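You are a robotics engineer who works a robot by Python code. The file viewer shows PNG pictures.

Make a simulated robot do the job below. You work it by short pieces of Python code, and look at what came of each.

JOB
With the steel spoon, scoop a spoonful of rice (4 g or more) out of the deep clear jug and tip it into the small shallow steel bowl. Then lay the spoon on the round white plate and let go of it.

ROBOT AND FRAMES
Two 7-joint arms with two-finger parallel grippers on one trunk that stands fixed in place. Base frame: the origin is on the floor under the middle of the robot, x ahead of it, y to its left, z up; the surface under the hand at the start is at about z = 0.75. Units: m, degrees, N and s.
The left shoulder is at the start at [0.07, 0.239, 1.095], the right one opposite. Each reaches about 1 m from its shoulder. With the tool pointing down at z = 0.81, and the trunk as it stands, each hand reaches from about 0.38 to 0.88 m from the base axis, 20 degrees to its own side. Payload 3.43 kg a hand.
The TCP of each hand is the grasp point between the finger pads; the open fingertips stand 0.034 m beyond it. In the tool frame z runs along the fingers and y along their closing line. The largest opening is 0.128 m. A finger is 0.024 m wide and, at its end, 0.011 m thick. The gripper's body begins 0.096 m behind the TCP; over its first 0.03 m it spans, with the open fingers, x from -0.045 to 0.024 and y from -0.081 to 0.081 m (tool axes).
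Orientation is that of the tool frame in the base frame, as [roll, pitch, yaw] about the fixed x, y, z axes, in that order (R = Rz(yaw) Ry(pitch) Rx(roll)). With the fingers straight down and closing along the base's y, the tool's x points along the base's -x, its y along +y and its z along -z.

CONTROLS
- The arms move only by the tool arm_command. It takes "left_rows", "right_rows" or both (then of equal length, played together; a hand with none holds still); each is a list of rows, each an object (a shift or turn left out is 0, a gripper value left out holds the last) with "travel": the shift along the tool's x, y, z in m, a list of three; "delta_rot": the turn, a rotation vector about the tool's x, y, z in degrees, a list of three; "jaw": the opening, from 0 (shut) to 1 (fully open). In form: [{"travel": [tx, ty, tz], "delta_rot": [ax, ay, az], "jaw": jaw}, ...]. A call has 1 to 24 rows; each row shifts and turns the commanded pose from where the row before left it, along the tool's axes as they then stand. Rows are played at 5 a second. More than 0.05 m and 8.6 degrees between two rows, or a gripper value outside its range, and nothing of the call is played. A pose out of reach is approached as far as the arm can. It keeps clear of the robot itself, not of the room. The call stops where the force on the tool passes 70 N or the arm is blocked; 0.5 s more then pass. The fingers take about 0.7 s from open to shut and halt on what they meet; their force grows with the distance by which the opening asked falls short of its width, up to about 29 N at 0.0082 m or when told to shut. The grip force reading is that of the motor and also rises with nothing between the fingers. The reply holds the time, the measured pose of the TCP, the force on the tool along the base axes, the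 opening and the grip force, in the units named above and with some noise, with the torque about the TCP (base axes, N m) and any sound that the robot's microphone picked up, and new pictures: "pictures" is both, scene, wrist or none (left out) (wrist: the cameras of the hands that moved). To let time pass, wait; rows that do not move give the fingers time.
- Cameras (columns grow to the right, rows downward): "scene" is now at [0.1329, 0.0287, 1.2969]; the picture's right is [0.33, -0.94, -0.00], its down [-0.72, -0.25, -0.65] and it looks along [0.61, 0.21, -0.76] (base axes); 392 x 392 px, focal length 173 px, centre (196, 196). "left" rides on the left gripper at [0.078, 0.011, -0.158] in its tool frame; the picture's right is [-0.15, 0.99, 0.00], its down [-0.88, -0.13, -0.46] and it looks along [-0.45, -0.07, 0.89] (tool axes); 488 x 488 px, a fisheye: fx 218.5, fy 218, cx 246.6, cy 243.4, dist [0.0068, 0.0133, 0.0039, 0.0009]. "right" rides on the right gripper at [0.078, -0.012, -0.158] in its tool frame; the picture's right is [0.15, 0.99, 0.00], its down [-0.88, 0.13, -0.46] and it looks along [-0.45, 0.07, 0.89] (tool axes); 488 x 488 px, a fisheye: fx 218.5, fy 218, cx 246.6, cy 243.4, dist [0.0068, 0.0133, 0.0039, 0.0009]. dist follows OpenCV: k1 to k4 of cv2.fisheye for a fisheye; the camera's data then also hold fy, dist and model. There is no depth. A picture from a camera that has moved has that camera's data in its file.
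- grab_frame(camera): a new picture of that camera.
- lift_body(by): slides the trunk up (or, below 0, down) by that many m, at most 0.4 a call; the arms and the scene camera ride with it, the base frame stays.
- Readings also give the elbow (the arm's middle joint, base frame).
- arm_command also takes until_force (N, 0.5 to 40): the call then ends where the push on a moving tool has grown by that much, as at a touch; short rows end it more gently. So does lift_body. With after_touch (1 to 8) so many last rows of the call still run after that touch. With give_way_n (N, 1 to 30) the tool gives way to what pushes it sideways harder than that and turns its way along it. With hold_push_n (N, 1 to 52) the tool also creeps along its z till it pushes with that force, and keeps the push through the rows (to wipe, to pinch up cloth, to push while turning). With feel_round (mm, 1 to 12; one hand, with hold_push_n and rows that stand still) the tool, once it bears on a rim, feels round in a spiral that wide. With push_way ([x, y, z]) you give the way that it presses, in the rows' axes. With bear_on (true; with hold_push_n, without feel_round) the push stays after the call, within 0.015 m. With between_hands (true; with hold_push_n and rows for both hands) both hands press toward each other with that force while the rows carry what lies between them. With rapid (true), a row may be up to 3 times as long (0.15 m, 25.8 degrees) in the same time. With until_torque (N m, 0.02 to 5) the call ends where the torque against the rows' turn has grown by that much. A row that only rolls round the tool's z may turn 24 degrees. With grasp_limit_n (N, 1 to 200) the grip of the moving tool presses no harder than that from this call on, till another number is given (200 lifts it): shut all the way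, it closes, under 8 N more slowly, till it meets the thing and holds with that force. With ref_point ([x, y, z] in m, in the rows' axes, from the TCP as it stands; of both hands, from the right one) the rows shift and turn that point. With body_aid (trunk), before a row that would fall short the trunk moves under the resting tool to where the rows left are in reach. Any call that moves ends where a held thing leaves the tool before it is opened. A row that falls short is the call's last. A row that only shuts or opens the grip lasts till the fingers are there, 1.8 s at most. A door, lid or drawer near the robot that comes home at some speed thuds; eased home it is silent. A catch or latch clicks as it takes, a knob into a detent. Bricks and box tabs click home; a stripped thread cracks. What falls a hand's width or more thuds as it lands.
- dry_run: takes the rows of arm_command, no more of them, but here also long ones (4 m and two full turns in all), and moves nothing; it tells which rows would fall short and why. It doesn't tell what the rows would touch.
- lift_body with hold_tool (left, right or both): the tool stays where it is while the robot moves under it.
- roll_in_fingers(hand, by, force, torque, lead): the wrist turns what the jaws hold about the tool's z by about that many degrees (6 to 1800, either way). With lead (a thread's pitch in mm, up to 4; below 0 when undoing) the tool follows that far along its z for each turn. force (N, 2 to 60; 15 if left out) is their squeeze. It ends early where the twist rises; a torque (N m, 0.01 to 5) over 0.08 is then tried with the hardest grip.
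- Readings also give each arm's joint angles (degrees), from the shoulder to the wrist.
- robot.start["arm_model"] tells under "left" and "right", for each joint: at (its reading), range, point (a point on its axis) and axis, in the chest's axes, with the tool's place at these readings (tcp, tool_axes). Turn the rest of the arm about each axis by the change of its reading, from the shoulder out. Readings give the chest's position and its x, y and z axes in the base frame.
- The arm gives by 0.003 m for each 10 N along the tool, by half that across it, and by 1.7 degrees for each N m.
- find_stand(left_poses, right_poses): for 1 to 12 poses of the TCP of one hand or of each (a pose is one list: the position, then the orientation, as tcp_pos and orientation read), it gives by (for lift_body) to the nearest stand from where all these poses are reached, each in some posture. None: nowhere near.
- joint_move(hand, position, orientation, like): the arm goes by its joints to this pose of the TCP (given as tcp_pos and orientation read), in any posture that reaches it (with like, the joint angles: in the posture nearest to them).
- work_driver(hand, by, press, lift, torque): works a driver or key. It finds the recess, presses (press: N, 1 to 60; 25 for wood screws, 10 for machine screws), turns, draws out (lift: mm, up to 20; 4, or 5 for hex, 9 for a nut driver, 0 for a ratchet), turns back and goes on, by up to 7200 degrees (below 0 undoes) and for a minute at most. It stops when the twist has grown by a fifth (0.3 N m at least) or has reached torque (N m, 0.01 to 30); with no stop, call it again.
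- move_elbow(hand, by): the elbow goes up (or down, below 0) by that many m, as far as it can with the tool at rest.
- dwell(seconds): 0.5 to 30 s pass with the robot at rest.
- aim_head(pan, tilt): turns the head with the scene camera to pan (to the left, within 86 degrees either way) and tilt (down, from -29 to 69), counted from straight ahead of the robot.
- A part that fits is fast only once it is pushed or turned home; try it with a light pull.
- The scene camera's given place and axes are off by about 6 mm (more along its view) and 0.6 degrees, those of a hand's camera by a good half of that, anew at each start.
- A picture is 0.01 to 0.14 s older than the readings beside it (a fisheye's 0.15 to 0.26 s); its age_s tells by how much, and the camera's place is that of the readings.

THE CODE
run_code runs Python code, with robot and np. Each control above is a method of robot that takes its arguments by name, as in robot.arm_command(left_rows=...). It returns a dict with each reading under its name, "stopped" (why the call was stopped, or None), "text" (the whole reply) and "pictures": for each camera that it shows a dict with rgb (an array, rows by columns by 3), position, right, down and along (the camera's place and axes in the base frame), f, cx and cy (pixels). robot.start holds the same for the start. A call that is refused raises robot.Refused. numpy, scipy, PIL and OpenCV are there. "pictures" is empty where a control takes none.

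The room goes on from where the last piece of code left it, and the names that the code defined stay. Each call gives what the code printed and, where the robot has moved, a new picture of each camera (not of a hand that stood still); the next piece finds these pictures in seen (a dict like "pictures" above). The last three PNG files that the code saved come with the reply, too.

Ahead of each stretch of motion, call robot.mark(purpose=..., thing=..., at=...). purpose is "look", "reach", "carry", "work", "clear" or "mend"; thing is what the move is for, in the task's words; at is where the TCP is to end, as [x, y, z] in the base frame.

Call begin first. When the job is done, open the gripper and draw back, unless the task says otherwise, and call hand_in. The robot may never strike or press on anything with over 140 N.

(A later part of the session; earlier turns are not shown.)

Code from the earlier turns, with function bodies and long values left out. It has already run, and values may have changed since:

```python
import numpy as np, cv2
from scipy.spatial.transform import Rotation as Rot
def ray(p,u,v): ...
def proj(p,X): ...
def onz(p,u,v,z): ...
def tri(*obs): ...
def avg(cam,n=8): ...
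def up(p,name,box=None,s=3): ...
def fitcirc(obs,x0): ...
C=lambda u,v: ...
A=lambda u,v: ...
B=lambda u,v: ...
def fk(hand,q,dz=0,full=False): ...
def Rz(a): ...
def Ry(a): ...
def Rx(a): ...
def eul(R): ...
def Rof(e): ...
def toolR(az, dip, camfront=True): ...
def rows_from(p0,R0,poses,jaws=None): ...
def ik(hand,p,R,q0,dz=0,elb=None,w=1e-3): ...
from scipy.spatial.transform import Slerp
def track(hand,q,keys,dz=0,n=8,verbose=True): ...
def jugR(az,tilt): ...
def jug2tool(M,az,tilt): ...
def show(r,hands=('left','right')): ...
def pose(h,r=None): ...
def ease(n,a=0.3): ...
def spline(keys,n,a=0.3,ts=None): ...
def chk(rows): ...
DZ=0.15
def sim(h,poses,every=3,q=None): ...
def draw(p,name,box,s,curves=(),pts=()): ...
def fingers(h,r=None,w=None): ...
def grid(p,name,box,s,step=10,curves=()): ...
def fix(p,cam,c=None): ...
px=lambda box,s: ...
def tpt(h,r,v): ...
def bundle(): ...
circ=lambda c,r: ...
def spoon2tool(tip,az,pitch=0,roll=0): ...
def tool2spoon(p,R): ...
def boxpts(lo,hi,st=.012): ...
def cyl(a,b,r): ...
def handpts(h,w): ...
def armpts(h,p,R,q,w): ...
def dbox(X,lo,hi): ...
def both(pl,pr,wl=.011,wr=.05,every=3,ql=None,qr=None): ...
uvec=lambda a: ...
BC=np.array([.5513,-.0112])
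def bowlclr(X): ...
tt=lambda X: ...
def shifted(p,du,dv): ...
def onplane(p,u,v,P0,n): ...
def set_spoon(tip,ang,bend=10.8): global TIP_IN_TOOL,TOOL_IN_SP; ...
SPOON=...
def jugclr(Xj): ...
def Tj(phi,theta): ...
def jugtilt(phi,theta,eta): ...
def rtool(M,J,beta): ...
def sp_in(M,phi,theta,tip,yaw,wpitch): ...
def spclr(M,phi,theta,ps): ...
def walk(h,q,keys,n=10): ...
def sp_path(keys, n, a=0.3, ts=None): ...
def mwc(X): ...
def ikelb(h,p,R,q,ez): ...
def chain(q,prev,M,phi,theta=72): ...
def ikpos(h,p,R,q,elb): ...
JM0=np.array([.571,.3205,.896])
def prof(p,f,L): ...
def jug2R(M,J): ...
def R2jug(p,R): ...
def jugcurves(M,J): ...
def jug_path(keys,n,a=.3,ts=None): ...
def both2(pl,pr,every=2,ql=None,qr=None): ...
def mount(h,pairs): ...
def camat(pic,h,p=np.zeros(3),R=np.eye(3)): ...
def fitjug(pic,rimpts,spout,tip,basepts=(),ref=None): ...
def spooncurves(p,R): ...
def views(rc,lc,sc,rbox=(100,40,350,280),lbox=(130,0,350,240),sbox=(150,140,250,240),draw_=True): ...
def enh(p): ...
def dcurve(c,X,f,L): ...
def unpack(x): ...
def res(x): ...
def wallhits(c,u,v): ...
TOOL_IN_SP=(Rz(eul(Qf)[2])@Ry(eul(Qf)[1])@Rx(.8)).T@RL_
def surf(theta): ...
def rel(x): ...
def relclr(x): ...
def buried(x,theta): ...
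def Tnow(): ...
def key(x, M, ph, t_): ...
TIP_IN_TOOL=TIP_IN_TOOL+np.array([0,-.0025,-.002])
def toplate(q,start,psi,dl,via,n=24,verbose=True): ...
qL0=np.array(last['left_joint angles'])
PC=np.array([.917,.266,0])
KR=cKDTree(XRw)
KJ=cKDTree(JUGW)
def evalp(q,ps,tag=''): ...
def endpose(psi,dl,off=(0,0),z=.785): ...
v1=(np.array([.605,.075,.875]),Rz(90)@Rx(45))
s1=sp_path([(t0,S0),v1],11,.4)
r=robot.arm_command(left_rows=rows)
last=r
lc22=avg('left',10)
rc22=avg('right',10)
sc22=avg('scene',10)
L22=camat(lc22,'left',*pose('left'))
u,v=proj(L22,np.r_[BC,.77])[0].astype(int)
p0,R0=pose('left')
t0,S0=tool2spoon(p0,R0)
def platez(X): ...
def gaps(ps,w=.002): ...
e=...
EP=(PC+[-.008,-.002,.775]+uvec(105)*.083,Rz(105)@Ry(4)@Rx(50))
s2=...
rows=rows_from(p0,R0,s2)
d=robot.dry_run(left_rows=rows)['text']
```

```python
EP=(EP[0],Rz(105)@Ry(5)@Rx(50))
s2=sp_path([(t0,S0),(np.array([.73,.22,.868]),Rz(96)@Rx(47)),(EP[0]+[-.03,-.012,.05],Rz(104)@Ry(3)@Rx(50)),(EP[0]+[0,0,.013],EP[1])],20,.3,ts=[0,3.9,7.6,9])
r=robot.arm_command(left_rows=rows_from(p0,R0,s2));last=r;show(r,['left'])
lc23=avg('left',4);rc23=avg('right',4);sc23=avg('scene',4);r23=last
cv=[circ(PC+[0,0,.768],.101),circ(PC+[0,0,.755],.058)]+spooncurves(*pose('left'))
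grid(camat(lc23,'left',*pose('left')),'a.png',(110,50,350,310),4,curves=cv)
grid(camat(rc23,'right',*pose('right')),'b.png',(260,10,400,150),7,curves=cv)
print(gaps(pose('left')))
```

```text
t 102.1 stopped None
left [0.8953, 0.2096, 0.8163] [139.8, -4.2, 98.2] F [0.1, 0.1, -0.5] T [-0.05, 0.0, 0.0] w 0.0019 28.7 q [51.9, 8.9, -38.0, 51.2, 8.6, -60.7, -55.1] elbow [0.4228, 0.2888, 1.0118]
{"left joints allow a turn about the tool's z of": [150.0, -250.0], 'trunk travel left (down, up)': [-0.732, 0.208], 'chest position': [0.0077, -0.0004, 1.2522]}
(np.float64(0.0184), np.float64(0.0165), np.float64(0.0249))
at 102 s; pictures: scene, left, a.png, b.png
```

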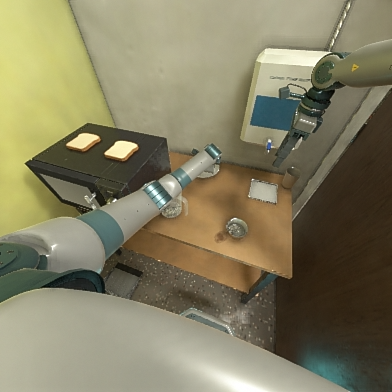

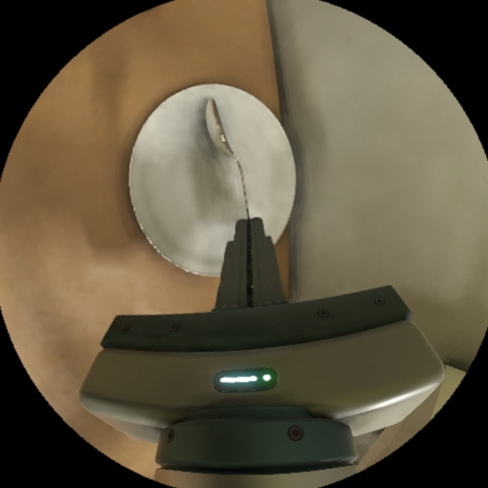

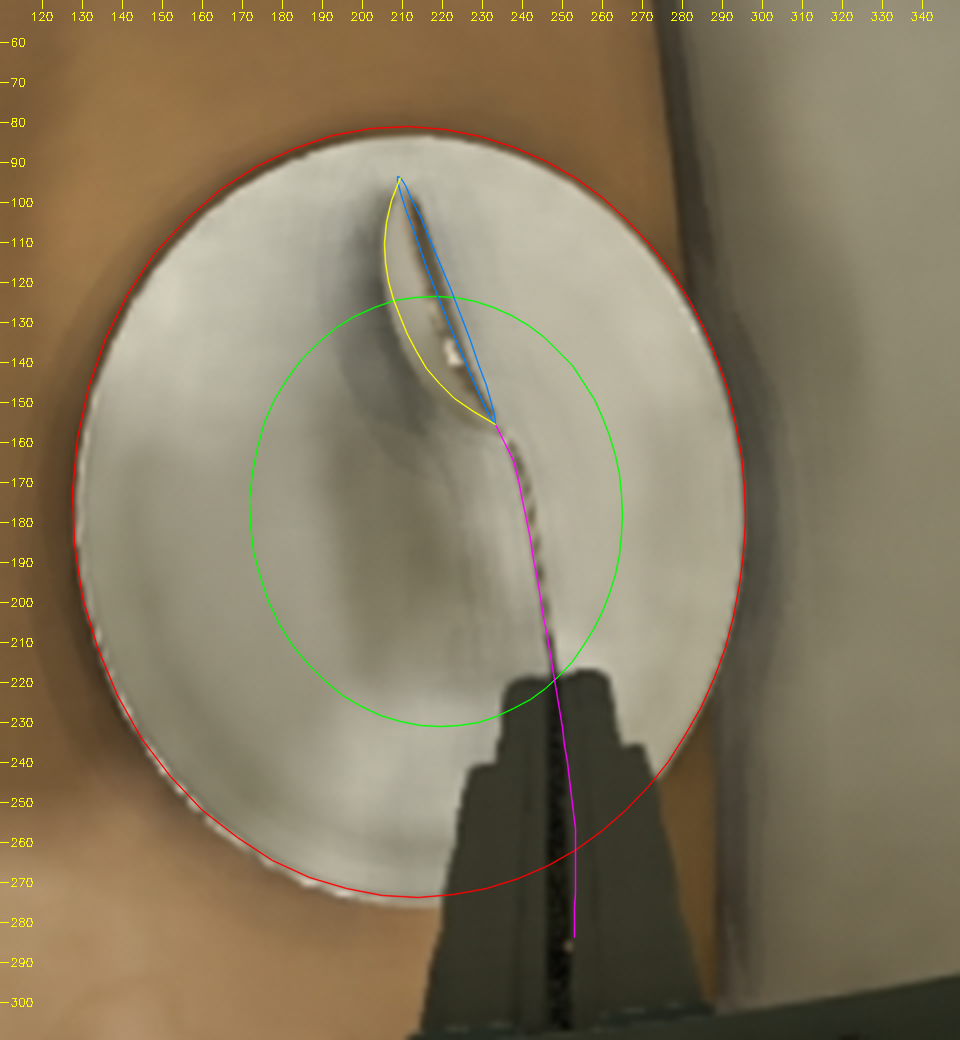

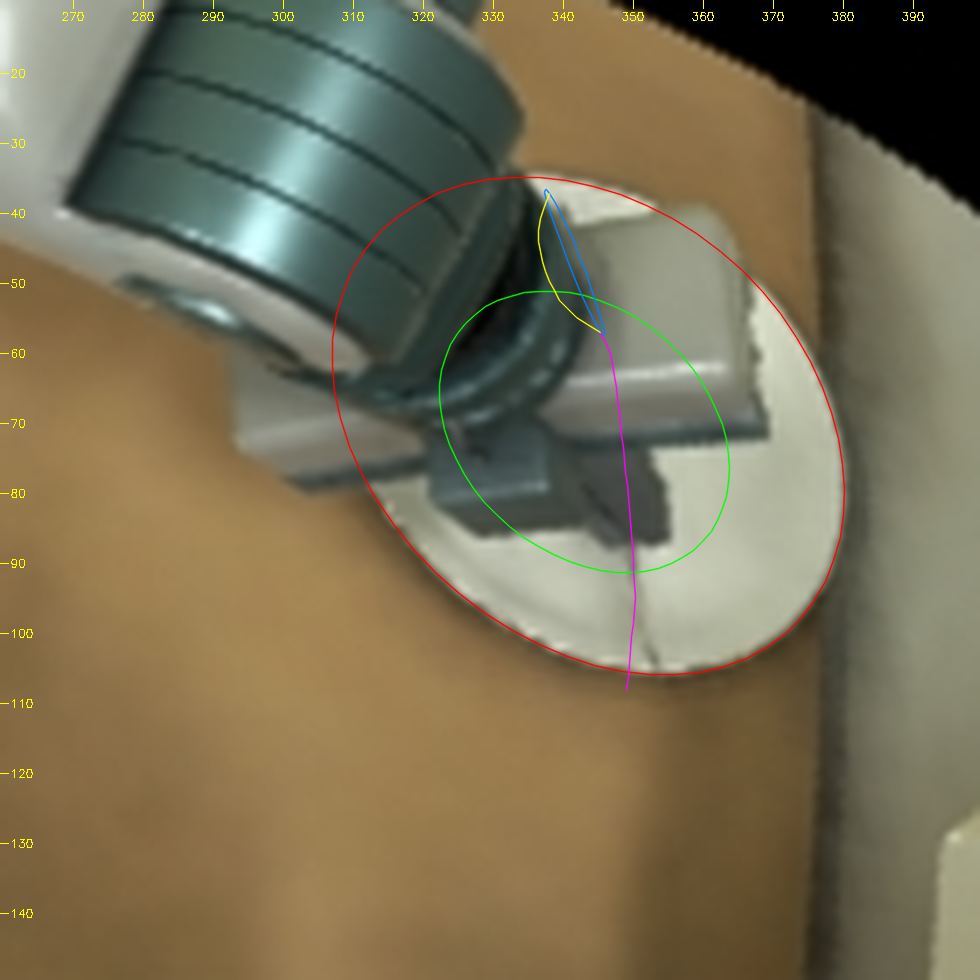

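```python
p0,R0=pose('left');t0,S0=tool2spoon(p0,R0)
Qe=Rz(105)@Ry(3.5)@Rx(50);sl=Slerp([0,1],Rot.from_matrix([S0,Qe]))
ps=[]
for i,dz in enumerate([.004,.008,.011,.013,.015,.017,.019,.021,.023]):
    R=sl(min(1,(i+1)/3)).as_matrix()@TOOL_IN_SP;ps.append((t0-[0,0,dz]-R@TIP_IN_TOOL,R))
print([gaps(p) for p in ps[-4:]])
r=robot.arm_command(left_rows=rows_from(p0,R0,ps),until_force=1.8);last=r;show(r,['left']);print(gaps(pose('left')))
lc24=avg('left',3);rc24=avg('right',3)
grid(camat(lc24,'left',*pose('left')),'a.png',(110,50,350,310),4)
grid(camat(rc24,'right',*pose('right')),'b.png',(290,20,400,130),8)
```

```text
[(np.float64(0.001), np.float64(-0.0046), np.float64(0.0047)), (np.float64(-0.001), np.float64(-0.0066), np.float64(0.0027)), (np.float64(-0.003), np.float64(-0.0086), np.float64(0.0007)), (np.float64(-0.005), np.float64(-0.0106), np.float64(-0.0013))]
t 103.9 stopped stopped in row 6 (left hand): the force on the tool changed by as much as was asked; the commanded pose now lies on the row's line, as far along as the tool got
left [0.8959, 0.2088, 0.8018] [139.5, -5.4, 98.1] F [-0.2, 0.3, 0.4] T [0.0, -0.01, 0.0] w 0.0019 29.2 q [51.8, 8.1, -38.8, 48.4, 7.0, -58.6, -54.6] elbow [0.4194, 0.2805, 1.0095]
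{"left joints allow a turn about the tool's z of": [140.0, -260.0], 'trunk travel left (down, up)': [-0.732, 0.208], 'chest position': [0.0077, -0.0003, 1.2522], 'stopped in row 6 (left hand)': "the force on the tool changed by as much as was asked; the commanded pose now lies on the row's line, as far along as the tool got"}
(np.float64(0.0066), np.float64(0.0011), np.float64(0.0103))
at 104 s; pictures: scene, left, a.png, b.png
```

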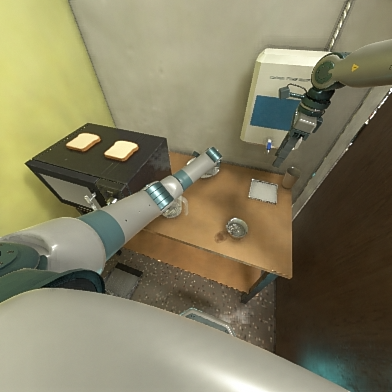

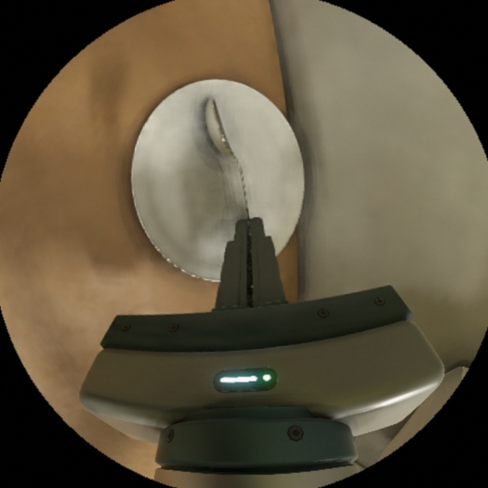

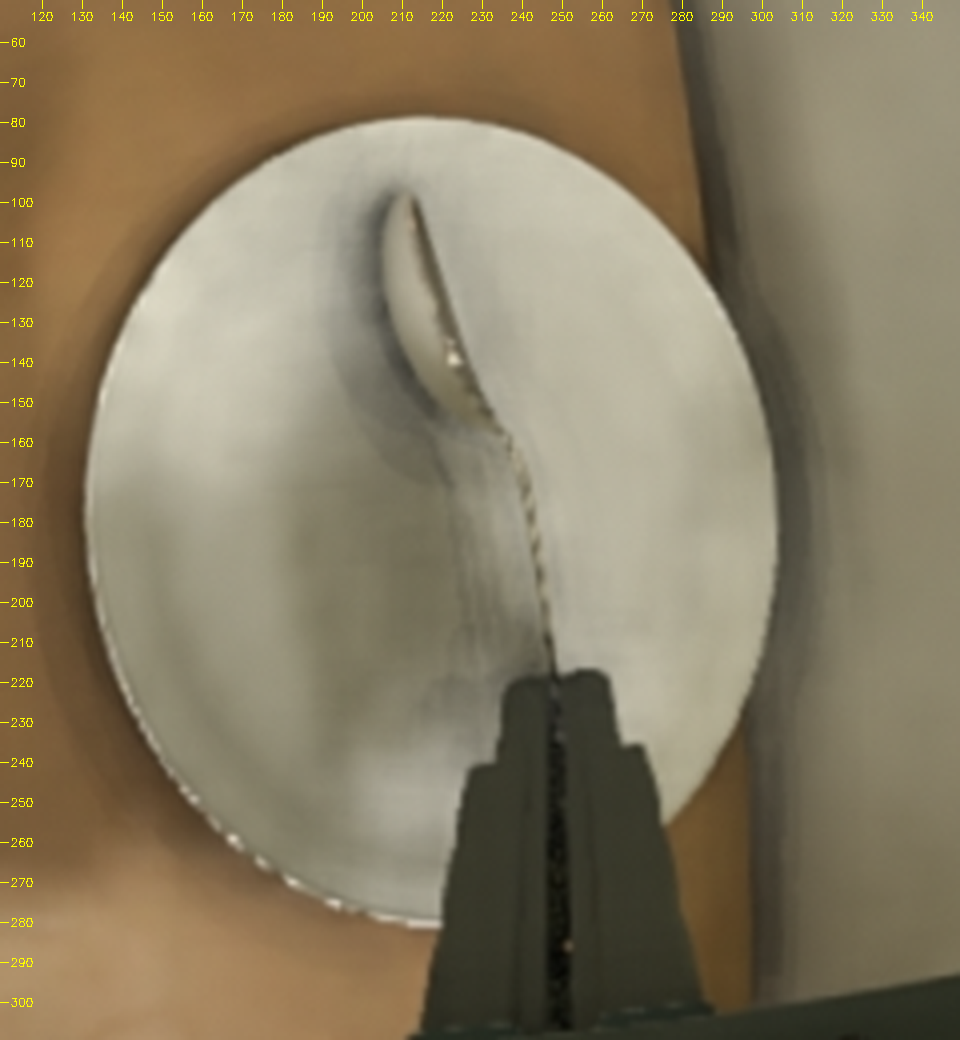

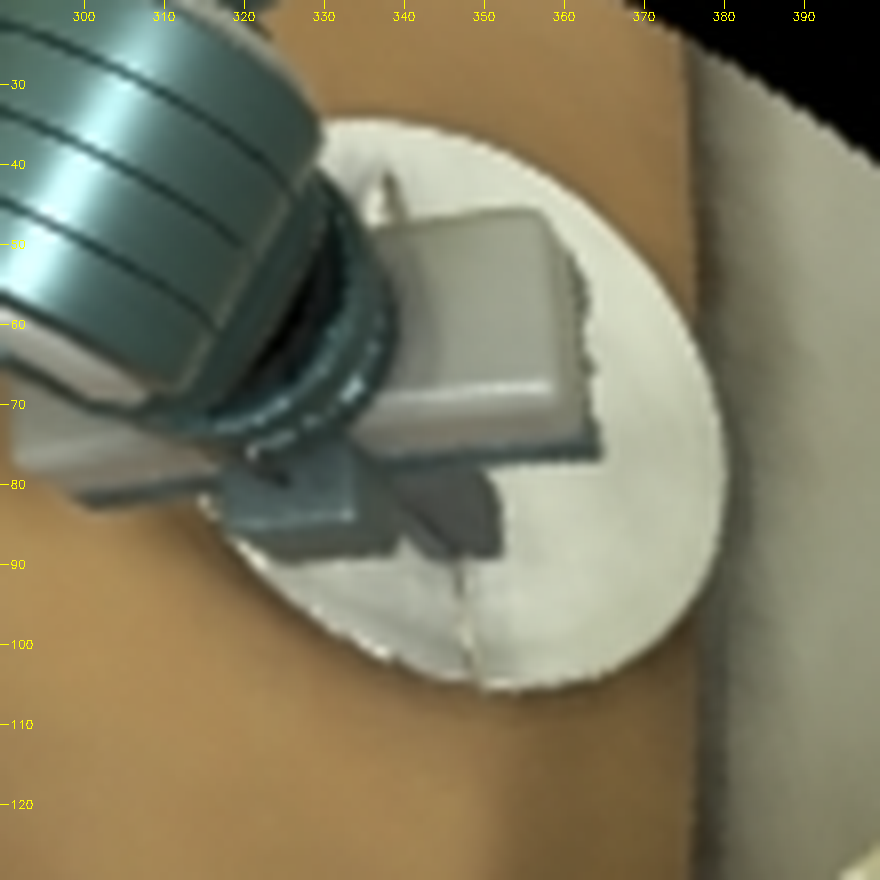

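```python
p0,R0=pose('left')
endp=np.array([.775,.165,.965])
ret=[(p0,R0)]*3+spline([(p0,R0),(p0-R0[:,2]*.035,R0),(endp,R0)],13,.35,ts=[0,1.4,4.6])
jaws=[.07,.12,None]+[None]*5+list(np.linspace(.3,1,6))+[None]*2
q=np.array(last['left_joint angles']);w=.002
for i,(p,R) in enumerate(ret):
    if jaws[i] is not None:w=jaws[i]*.128
    q,e,_,P_=ik('left',p,R,q,DZ);X=armpts('left',p,R,q,w);H=p+handpts('left',w)@R.T
    if i%2:print(i,q.round(0),'mw %.3f jug %.3f right %.3f disp %.3f low %.3f'%(mwc(X),KJ.query(X)[0].min(),KR.query(X)[0].min(),min(dbox(X,[.79,-.07,.97],[.95,-.03,1.07]),dbox(X,[.88,-.18,1],[1.03,.08,1.4])),(H[:,2]-platez(H)).min()),P_[3].round(2))
rows=rows_from(p0,R0,ret,jaws);print(chk(rows),robot.dry_run(left_rows=rows)['text'])
```

```text
1 [ 53.   7. -39.  46.   7. -58. -55.] mw 0.059 jug 0.049 right 0.202 disp 0.069 low 0.006 [0.43 0.27 1.01]
3 [ 53.   7. -39.  47.   7. -58. -55.] mw 0.059 jug 0.049 right 0.202 disp 0.069 low 0.006 [0.43 0.27 1.01]
5 [ 52.   8. -39.  50.   7. -60. -55.] mw 0.053 jug 0.048 right 0.199 disp 0.067 low 0.012 [0.42 0.28 1.  ]
7 [ 50.  10. -38.  59.   7. -67. -54.] mw 0.040 jug 0.049 right 0.186 disp 0.066 low 0.030 [0.41 0.3  0.99]
9 [ 48.  12. -38.  71.   8. -76. -53.] mw 0.032 jug 0.058 right 0.170 disp 0.063 low 0.048 [0.4  0.31 0.98]
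11 [ 48.  14. -38.  83.   8. -86. -52.] mw 0.027 jug 0.071 right 0.154 disp 0.073 low 0.100 [0.4  0.32 0.98]
13 [ 48.  14. -37.  92.   8. -95. -51.] mw 0.024 jug 0.080 right 0.129 disp 0.087 low 0.130 [0.4  0.32 0.98]
15 [ 48.  14. -37.  93.   9. -97. -51.] mw 0.024 jug 0.082 right 0.120 disp 0.087 low 0.140 [0.4  0.32 0.98]
(np.float64(0.032), np.float64(0.0)) every row is in reach
at 104 s; pictures: scene
```

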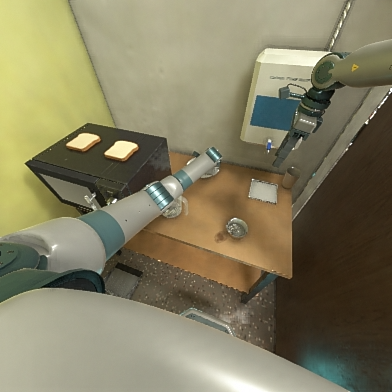

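```python
endp=np.array([.77,.14,.96])
ret=[(p0,R0)]*3+spline([(p0,R0),(p0-R0[:,2]*.035,R0),(endp,R0)],13,.35,ts=[0,1.4,4.8])
evalp(np.array(last['left_joint angles']),ret)
robot.mark(purpose='clear',thing='steel spoon',at=endp.tolist())
r=robot.arm_command(left_rows=rows_from(p0,R0,ret,jaws));last=r;print(r['text'])
lc25=avg('left',8);rc25=avg('right',8);sc25=avg('scene',8)
L25=camat(lc25,'left',*pose('left'));u,v=proj(L25,PC+[0,0,.76])[0].astype(int)
grid(L25,'a.png',(u-75,v-75,u+75,v+75),6)
grid(camat(rc25,'right',*pose('right')),'b.png',(130,0,400,270),4,curves=[circ(JM0,.0595)])
up(sc25,'c.png',(20,100,310,290),4)
```

```text
err 0.000 mw 0.034 jug 0.048 right 0.108 disp 0.060 j6min 58 [ 48.  12. -39.  93.   7. -98. -50.] [0.4  0.31 0.98] worst elbow [0.4  0.31 0.98]
time_s: 108.1
left_tcp_pos: [0.7702, 0.141, 0.9602]
left_orientation: [139.5, -5.3, 97.9]
left_ft_force: [0.1, 0.3, 0.6]
left_ft_torque: [0.0, 0.02, 0.0]
left_gripper_width: 0.1278
left_grasp_force: 0.0
left_joint angles: [47.3, 12.1, -38.7, 94.3, 6.8, -97.9, -49.3]
left_elbow: [0.398, 0.31, 0.9843]
right_tcp_pos: [0.6867, -0.0825, 1.0992]
right_orientation: [180.0, -8.1, 85.0]
right_ft_force: [0.4, 0.7, -0.6]
right_ft_torque: [0.02, 0.02, 0.03]
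right_gripper_width: 0.0509
right_grasp_force: 0.1
right_joint angles: [118.6, 17.2, -127.0, 81.2, -51.6, 63.4, -38.1]
right_elbow: [0.4457, -0.3426, 1.4286]
left joints allow a turn about the tool's z of: [190.0, -120.0]
trunk travel left (down, up): [-0.732, 0.208]
chest position: [0.0072, -0.0005, 1.2522]
chest axes: [[1.0, 0.0, -0.0047], [0.0, 1.0, 0.0001], [0.0047, -0.0001, 1.0]]
head pan, tilt: [19.2, 49.3]
at 108 s; pictures: scene, left, a.png, b.png, c.png
```

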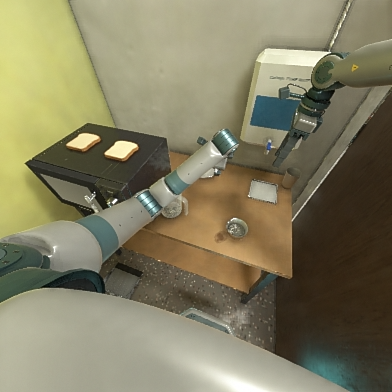

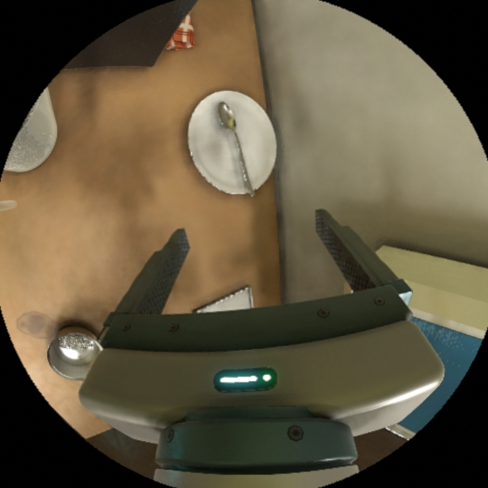

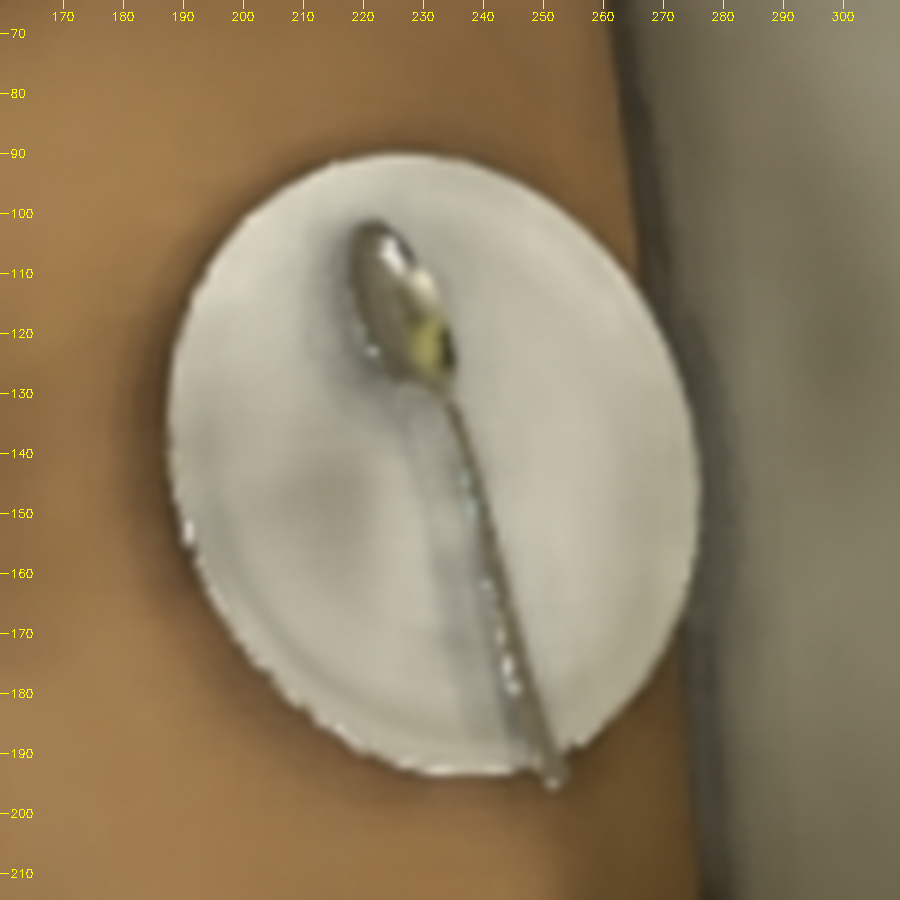

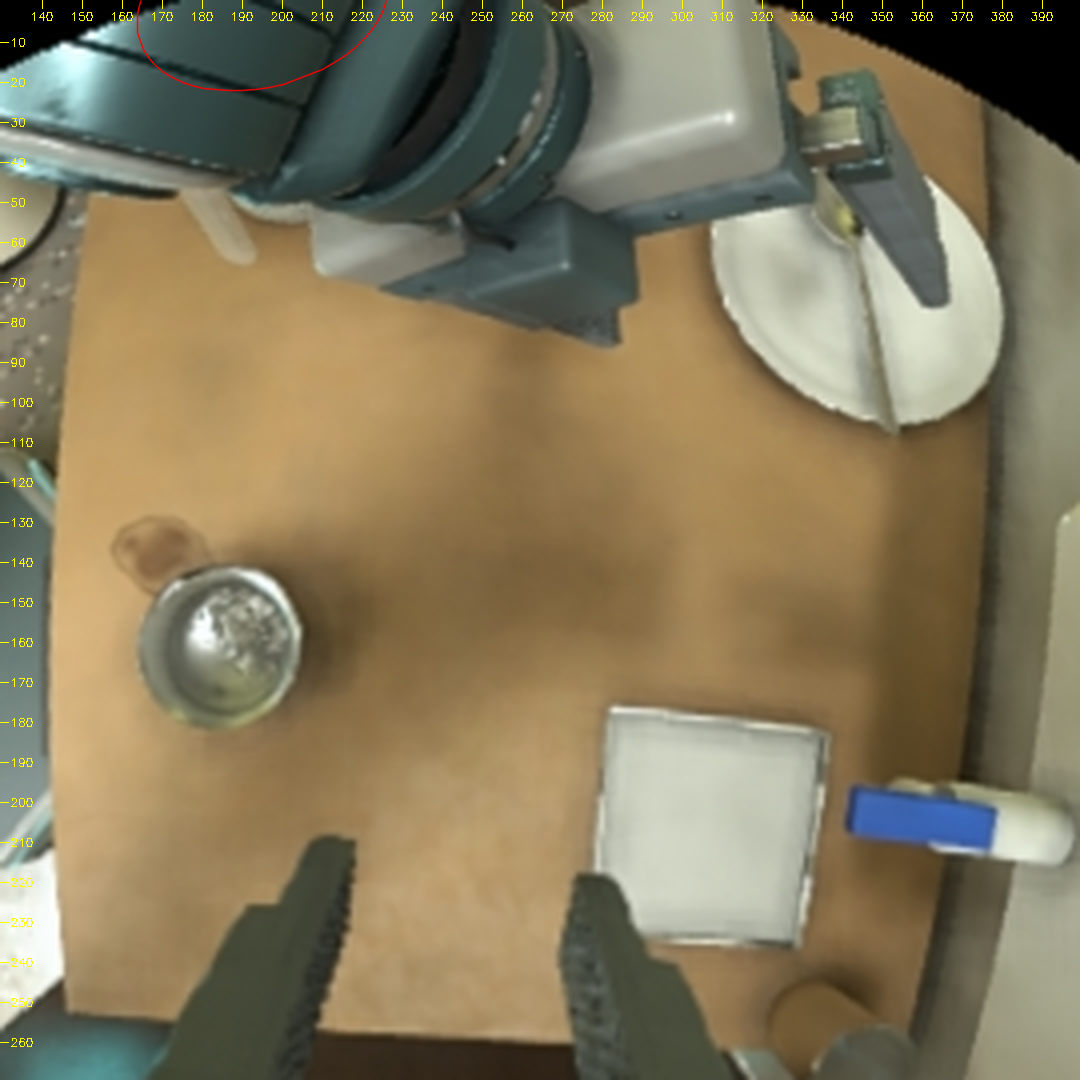

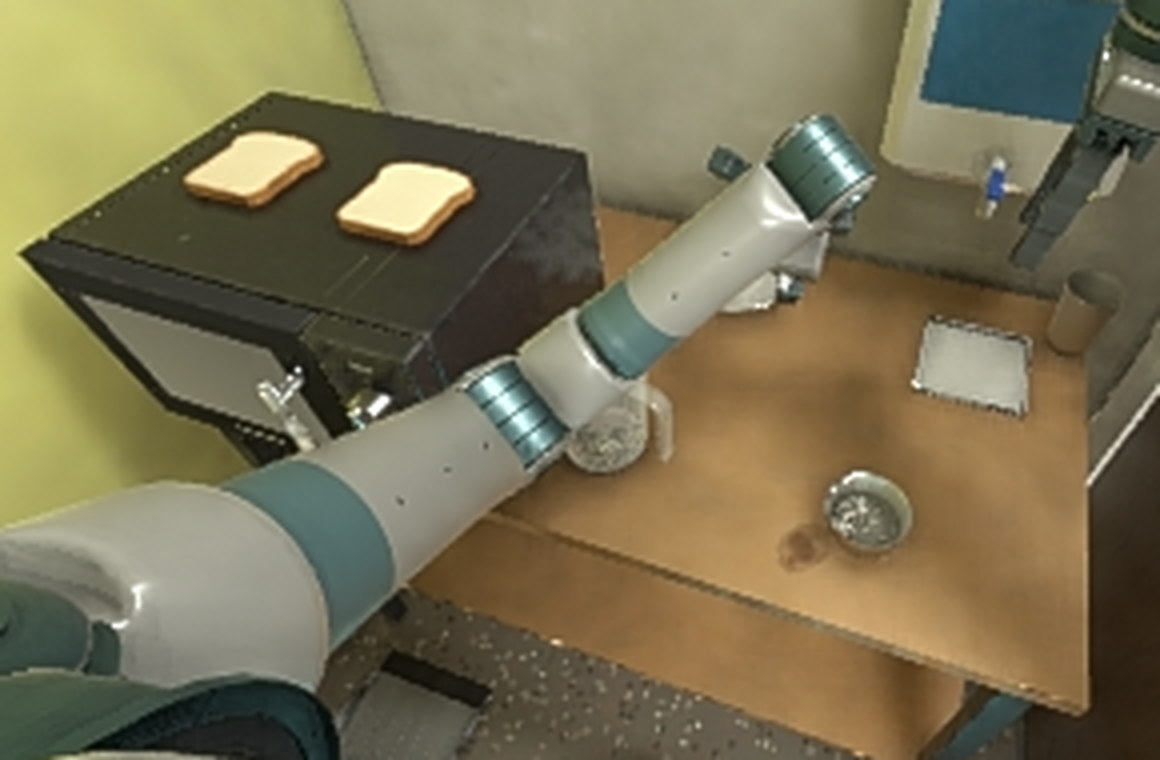

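Request:
hand_in()

```text
Handed in.
```

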